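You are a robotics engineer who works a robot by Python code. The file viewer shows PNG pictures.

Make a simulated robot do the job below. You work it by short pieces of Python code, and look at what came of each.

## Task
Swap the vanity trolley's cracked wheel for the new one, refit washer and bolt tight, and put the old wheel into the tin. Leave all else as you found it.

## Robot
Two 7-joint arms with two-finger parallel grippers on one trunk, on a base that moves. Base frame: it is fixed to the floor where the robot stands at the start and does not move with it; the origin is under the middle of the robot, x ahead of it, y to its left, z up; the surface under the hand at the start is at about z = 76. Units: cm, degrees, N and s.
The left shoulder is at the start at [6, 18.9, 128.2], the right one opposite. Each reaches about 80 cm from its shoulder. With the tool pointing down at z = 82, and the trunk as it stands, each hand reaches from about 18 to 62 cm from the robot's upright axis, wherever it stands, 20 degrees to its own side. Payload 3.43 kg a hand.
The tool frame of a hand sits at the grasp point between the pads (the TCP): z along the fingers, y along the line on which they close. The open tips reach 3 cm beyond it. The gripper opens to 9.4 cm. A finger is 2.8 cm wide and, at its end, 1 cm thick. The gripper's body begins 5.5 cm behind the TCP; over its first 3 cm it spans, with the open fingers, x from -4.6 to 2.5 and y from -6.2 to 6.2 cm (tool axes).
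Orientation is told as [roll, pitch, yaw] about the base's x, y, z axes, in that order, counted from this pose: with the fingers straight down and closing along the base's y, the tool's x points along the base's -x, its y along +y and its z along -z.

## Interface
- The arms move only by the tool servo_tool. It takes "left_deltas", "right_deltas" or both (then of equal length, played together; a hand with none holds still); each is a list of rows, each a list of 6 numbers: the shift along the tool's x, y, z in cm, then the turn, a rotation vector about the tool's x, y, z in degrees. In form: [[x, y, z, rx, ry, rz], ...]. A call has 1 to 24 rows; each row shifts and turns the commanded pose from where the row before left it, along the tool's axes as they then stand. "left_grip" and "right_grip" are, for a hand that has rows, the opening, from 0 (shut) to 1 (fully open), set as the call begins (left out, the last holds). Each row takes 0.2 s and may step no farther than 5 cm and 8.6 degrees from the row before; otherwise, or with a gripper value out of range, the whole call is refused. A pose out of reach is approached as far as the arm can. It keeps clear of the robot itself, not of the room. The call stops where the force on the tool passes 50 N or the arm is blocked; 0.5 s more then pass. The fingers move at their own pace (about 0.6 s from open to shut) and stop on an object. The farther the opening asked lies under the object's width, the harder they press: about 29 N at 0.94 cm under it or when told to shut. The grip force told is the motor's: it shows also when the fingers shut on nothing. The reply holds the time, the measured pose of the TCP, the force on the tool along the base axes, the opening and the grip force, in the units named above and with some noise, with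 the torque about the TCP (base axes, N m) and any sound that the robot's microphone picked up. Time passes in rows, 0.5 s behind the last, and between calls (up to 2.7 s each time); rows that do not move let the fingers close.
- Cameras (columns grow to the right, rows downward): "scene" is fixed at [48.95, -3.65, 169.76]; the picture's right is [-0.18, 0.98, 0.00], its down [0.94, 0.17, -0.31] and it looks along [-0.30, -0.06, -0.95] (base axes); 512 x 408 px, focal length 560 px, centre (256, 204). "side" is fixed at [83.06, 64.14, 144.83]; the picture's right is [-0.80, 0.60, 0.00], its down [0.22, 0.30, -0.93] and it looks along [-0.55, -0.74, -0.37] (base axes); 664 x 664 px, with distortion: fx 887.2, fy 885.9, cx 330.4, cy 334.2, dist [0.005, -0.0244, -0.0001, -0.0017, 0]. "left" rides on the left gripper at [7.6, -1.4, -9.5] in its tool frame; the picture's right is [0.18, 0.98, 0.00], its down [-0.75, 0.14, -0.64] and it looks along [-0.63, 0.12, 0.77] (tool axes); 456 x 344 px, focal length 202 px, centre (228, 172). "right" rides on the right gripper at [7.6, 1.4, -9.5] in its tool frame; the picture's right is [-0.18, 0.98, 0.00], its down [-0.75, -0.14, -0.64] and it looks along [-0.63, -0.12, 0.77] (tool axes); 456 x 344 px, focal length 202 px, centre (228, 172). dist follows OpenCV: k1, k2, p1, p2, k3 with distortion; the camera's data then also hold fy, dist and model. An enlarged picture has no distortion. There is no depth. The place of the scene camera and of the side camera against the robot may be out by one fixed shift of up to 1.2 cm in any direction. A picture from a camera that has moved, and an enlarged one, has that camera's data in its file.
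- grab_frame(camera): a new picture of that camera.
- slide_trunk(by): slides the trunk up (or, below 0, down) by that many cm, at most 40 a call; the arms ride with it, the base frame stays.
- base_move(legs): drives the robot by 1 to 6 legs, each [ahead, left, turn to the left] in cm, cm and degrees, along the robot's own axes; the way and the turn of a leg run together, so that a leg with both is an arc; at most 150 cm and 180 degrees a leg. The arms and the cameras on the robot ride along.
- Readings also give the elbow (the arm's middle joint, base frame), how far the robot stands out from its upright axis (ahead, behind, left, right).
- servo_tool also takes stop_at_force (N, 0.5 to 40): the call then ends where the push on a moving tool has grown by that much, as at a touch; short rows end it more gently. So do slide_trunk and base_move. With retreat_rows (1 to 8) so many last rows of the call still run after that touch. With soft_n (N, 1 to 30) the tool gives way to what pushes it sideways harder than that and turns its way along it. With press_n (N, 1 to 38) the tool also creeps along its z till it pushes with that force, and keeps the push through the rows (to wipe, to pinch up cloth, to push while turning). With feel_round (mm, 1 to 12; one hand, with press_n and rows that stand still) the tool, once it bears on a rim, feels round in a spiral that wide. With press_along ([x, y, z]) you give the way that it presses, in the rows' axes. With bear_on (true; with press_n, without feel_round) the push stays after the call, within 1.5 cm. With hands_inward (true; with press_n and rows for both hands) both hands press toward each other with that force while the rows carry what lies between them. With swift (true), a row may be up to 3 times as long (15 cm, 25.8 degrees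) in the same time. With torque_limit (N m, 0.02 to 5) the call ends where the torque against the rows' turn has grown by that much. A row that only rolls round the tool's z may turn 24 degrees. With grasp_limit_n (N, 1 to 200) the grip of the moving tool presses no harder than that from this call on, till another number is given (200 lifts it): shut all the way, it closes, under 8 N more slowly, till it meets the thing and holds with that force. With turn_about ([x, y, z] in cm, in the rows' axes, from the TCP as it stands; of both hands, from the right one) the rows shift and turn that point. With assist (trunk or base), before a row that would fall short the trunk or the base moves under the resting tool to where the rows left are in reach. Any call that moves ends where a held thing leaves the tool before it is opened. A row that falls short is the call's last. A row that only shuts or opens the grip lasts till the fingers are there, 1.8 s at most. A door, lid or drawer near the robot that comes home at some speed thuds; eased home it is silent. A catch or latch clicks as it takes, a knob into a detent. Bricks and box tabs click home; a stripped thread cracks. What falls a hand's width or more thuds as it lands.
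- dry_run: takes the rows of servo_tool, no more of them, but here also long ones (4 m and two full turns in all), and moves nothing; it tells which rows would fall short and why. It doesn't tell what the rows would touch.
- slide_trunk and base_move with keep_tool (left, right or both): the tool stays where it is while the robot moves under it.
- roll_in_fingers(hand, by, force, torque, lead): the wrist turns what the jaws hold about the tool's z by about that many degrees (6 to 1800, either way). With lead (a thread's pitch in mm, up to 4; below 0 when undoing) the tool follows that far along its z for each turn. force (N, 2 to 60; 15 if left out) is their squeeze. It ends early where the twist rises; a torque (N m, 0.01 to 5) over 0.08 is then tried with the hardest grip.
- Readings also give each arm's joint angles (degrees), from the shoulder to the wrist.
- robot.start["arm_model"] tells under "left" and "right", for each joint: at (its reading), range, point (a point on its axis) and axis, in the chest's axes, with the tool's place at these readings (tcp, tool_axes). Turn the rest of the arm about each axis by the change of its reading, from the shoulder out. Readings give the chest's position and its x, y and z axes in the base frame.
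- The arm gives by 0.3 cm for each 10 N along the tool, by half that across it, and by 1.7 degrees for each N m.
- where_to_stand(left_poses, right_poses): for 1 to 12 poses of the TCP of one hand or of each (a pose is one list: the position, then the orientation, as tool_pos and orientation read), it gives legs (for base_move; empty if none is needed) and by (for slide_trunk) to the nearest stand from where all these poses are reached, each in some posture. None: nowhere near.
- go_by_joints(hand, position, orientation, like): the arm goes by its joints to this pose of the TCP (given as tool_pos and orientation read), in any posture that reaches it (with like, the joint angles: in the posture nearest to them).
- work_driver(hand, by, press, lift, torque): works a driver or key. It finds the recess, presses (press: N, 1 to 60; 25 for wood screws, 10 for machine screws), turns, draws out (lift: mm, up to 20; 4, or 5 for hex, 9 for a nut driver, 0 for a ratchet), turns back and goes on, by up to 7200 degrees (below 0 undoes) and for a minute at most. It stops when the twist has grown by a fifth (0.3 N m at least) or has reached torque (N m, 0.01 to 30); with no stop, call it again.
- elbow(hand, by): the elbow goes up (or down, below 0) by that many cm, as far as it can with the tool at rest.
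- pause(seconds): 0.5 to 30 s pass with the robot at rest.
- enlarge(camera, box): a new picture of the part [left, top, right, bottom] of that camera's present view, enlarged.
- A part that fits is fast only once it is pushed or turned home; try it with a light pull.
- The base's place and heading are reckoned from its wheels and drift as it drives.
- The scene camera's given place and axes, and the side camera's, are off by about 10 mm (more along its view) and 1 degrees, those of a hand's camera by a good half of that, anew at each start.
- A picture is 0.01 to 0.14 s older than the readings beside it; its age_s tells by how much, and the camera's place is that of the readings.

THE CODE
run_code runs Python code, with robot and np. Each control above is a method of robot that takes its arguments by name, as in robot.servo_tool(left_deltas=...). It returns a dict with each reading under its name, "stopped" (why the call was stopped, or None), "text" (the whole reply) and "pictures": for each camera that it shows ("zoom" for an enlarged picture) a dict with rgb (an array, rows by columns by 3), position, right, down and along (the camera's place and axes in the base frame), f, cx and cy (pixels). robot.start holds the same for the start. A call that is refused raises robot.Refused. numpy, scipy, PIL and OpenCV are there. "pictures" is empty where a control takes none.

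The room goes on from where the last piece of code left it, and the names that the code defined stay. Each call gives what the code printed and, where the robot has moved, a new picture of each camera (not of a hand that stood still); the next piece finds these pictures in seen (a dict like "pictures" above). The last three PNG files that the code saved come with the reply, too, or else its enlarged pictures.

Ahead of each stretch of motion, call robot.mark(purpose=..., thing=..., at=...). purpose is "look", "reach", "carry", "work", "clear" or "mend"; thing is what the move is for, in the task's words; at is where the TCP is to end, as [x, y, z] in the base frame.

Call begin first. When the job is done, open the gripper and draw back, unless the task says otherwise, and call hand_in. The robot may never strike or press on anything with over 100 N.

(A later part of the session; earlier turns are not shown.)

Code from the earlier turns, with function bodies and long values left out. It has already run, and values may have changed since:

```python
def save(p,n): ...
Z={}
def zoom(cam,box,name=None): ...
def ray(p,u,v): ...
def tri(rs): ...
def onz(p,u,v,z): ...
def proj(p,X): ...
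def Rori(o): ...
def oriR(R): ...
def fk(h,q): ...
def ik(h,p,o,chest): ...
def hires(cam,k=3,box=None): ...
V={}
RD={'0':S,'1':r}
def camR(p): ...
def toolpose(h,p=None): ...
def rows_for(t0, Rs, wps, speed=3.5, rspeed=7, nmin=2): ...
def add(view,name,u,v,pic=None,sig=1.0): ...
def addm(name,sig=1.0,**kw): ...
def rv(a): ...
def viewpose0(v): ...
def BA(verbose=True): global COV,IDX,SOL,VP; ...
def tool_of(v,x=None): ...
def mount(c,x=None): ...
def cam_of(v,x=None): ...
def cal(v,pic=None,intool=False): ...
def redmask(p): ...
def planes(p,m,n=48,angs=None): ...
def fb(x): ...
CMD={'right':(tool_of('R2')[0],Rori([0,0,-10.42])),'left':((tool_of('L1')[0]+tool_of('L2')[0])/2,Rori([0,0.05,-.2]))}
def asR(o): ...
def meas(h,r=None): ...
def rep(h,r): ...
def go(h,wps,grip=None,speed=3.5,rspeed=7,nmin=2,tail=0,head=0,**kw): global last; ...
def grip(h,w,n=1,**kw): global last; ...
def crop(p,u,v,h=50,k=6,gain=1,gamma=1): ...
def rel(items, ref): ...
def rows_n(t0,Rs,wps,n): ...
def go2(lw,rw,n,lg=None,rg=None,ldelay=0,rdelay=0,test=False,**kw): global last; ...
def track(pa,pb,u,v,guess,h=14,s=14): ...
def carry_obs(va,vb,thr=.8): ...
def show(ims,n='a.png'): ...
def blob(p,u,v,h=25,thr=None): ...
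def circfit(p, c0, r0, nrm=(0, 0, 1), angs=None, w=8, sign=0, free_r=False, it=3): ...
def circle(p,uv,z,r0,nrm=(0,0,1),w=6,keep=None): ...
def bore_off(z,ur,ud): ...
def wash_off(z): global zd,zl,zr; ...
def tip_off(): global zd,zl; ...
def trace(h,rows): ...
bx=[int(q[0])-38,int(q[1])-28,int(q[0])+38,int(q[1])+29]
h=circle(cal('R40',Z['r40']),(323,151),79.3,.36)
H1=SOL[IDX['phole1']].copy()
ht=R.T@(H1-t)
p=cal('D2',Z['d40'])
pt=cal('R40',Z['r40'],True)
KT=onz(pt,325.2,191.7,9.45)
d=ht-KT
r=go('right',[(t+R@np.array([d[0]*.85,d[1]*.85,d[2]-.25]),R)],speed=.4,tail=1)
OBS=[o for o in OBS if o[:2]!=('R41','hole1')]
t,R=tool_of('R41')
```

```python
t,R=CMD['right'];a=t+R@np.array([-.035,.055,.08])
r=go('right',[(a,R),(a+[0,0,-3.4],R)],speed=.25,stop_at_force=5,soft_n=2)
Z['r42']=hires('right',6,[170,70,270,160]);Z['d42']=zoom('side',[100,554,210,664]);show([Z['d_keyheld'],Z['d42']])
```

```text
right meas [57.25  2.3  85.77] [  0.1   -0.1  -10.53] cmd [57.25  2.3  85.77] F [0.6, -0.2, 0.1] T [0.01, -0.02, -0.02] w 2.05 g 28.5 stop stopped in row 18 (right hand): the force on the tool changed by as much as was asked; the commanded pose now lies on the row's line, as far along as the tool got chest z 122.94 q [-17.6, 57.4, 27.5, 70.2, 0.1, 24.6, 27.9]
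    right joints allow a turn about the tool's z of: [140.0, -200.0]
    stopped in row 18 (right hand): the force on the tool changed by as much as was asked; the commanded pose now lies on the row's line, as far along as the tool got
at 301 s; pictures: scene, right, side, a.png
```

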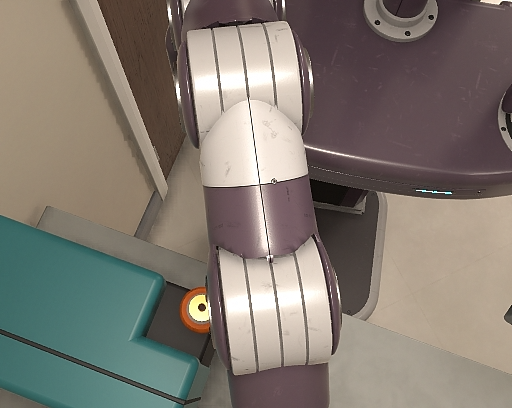

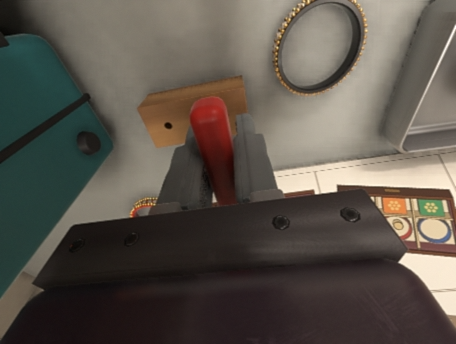

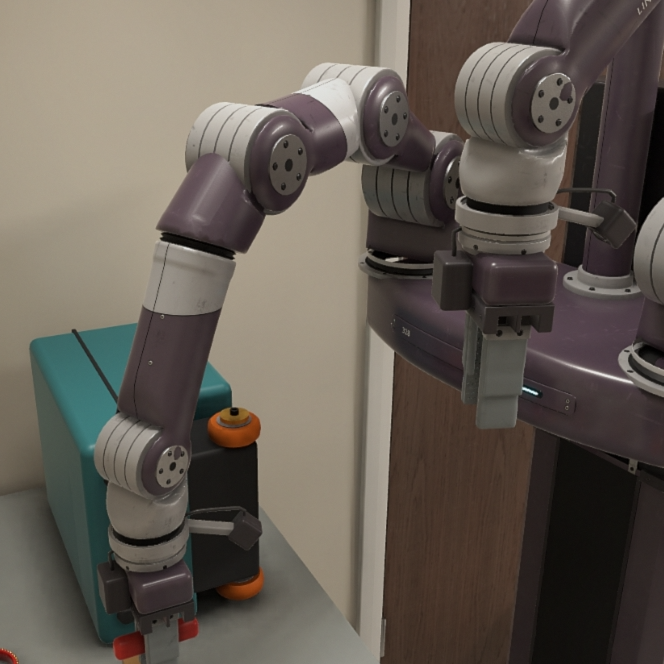

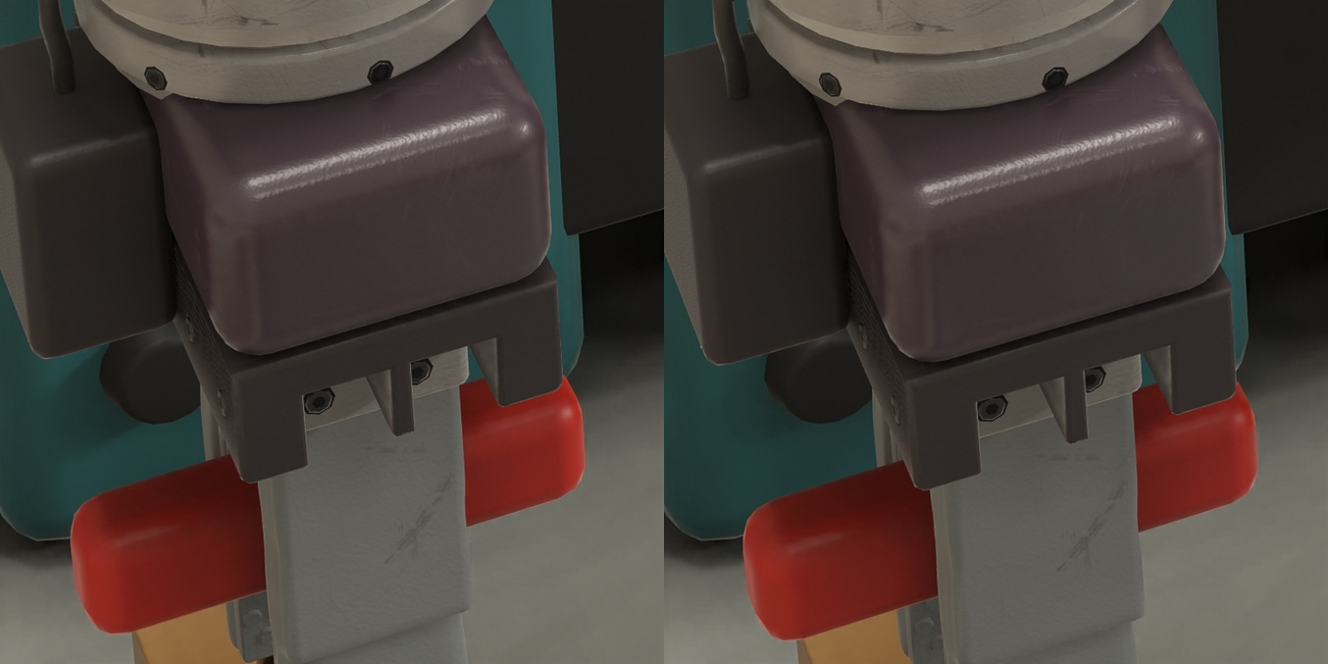

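```python
robot.mark(purpose='clear',thing='hex key',at=[50,2,113])
grip('right',9.4)
t,R=CMD['right'];rr=rows_for(t,R,[(t+[0,0,9],R),(np.array([50,2,113.]),R)],speed=3.2)
last=r=robot.servo_tool(right_deltas=rr,left_deltas=[[0]*6]*len(rr),left_grip=1);CMD['right']=(np.array([50,2,113.]),R);rep('right',r)
Z['dF']=zoom('side',[180,380,290,490]);Z['dK']=zoom('side',[90,554,200,664]);V['RF']=hires('right')
print('trolley shift px',track(Z['d_key'],Z['dK'],220,366,[220,366],h=70,s=10),'bolt head px',track(Z['d_wheel'],Z['dF'],327,190,[327,190],h=32,s=8))
show([Z['d_wheel'],Z['dF']]);show([Z['d_key'],Z['dK']],'b.png');save(V['RF'],'c.png')
```

```text
right meas [57.22  2.33 85.79] [  0.02  -0.1  -10.52] cmd [57.25  2.3  85.77] F [0.3, -0.3, 0.4] T [0.02, 0.0, 0.02] w 9.37 g 0.0 stop None chest z 122.94 q [-17.6, 57.4, 27.5, 70.2, -0.1, 24.7, 28.0]
    right joints allow a turn about the tool's z of: [140.0, -200.0]
right meas [ 49.89   1.96 113.07] [  0.11  -0.11 -10.59] cmd [ 50.   2. 113.] F [-0.5, 0.5, 0.1] T [0.01, 0.02, 0.0] w 9.37 g 0.0 stop None chest z 122.39 q [-20.6, 11.2, 22.1, 99.3, -0.1, 47.2, 31.0]
    left joints allow a turn about the tool's z of: [150.0, -190.0]
    right joints allow a turn about the tool's z of: [140.0, -200.0]
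trolley shift px (array([221.346, 365.383]), np.float32(0.95867914)) bolt head px (array([333.697, 188.337]), np.float32(0.18710466))
at 305 s; pictures: scene, right, left, side, a.png, b.png, c.png
```

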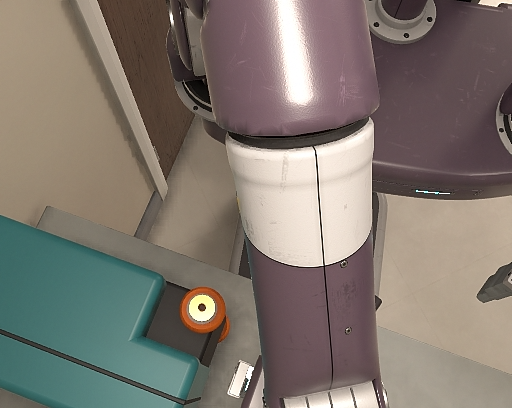

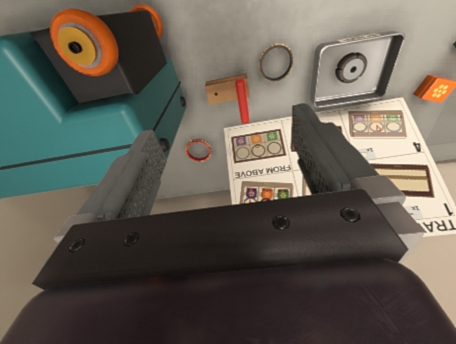

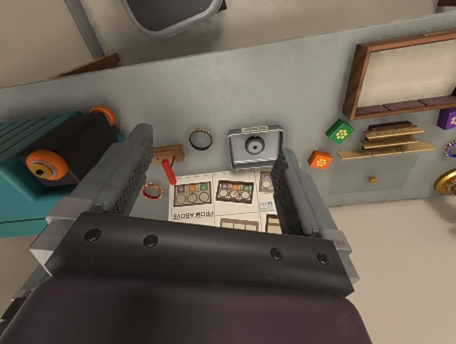

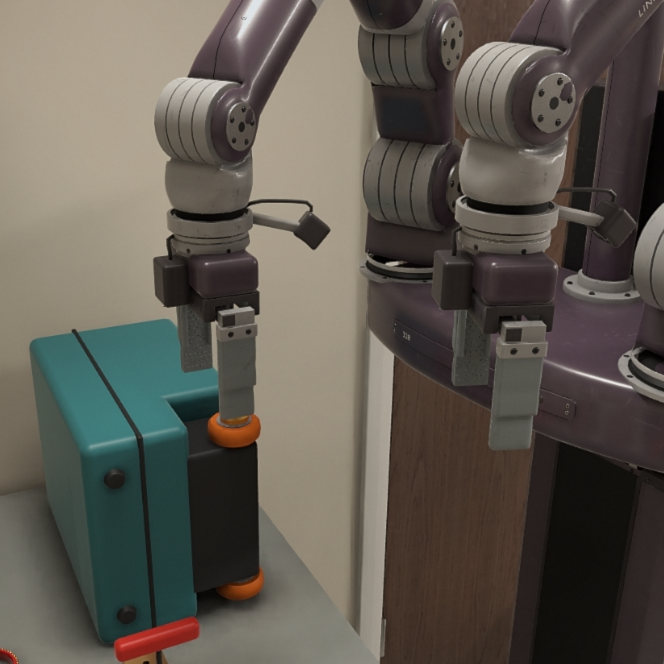

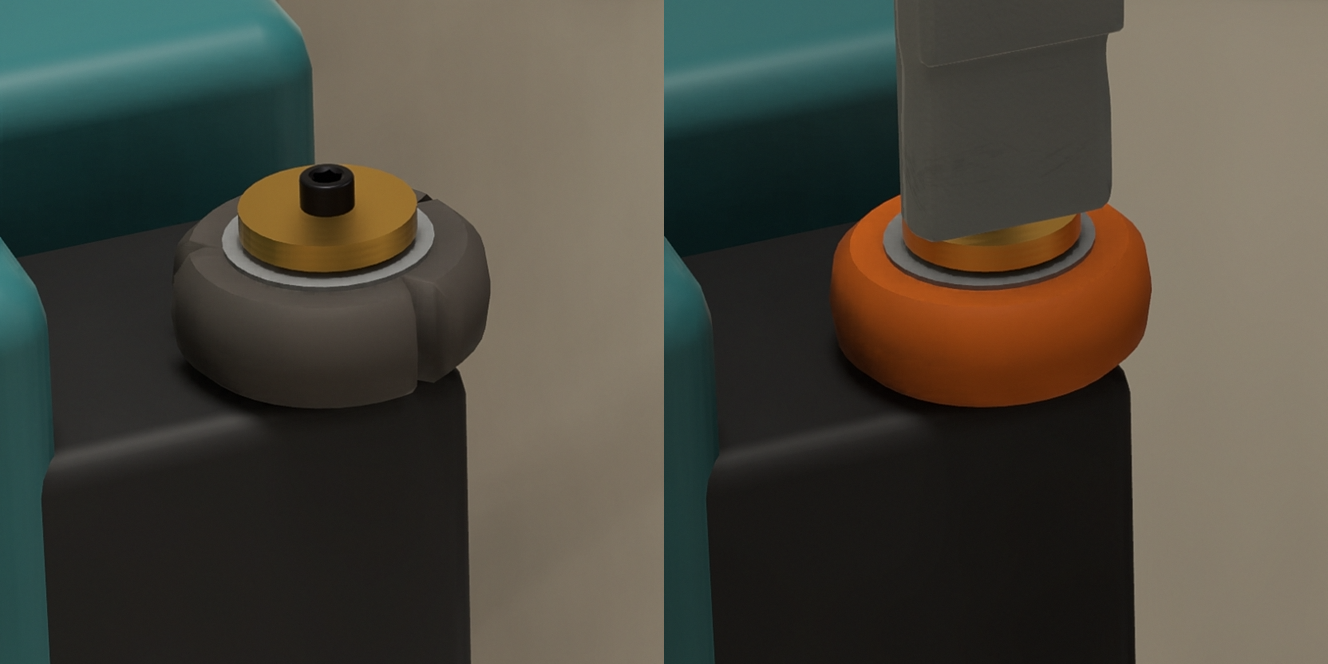

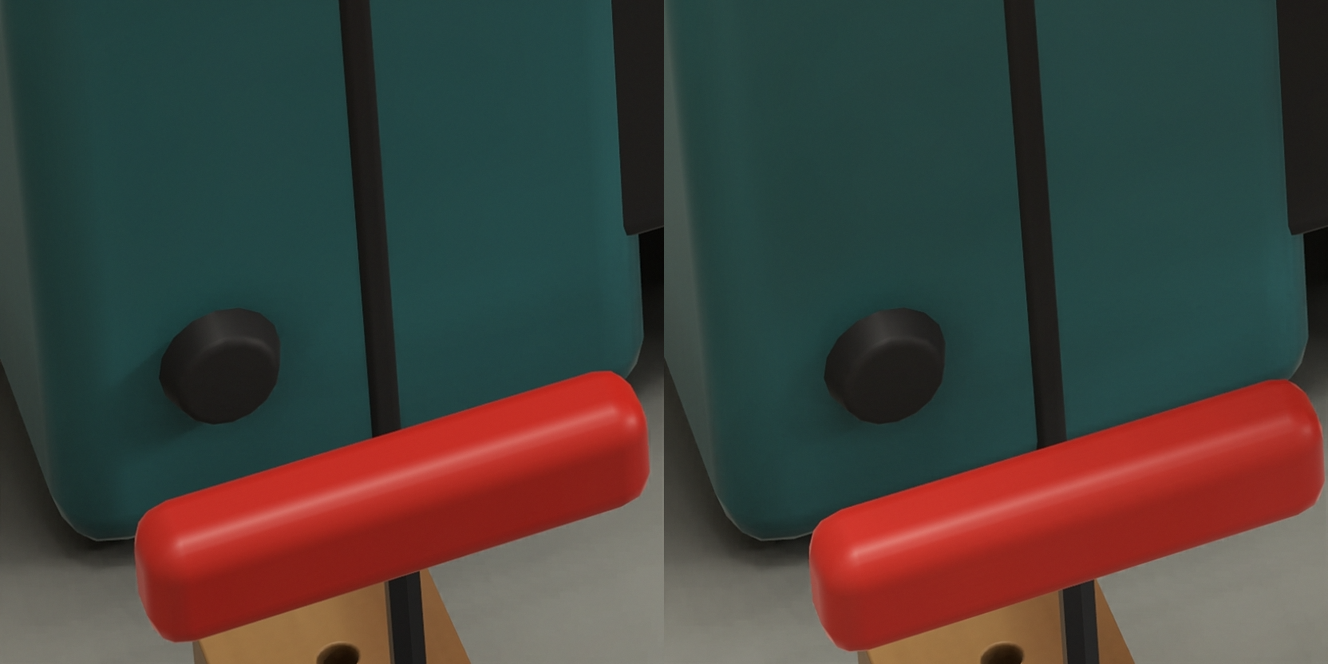

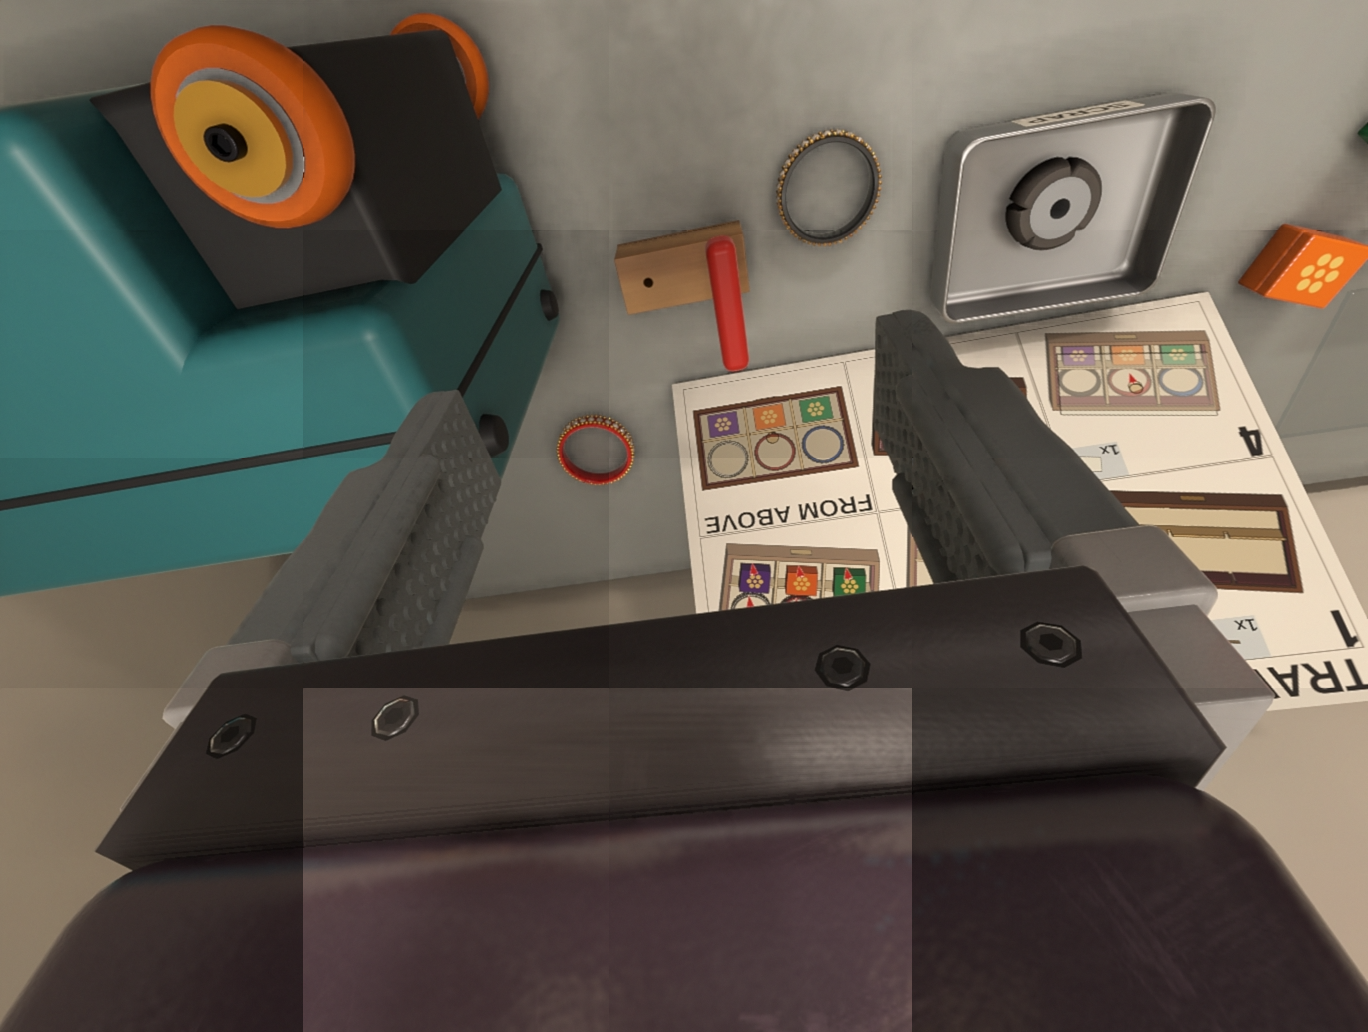

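Request:
hand_in()

```text
Handed in.
```

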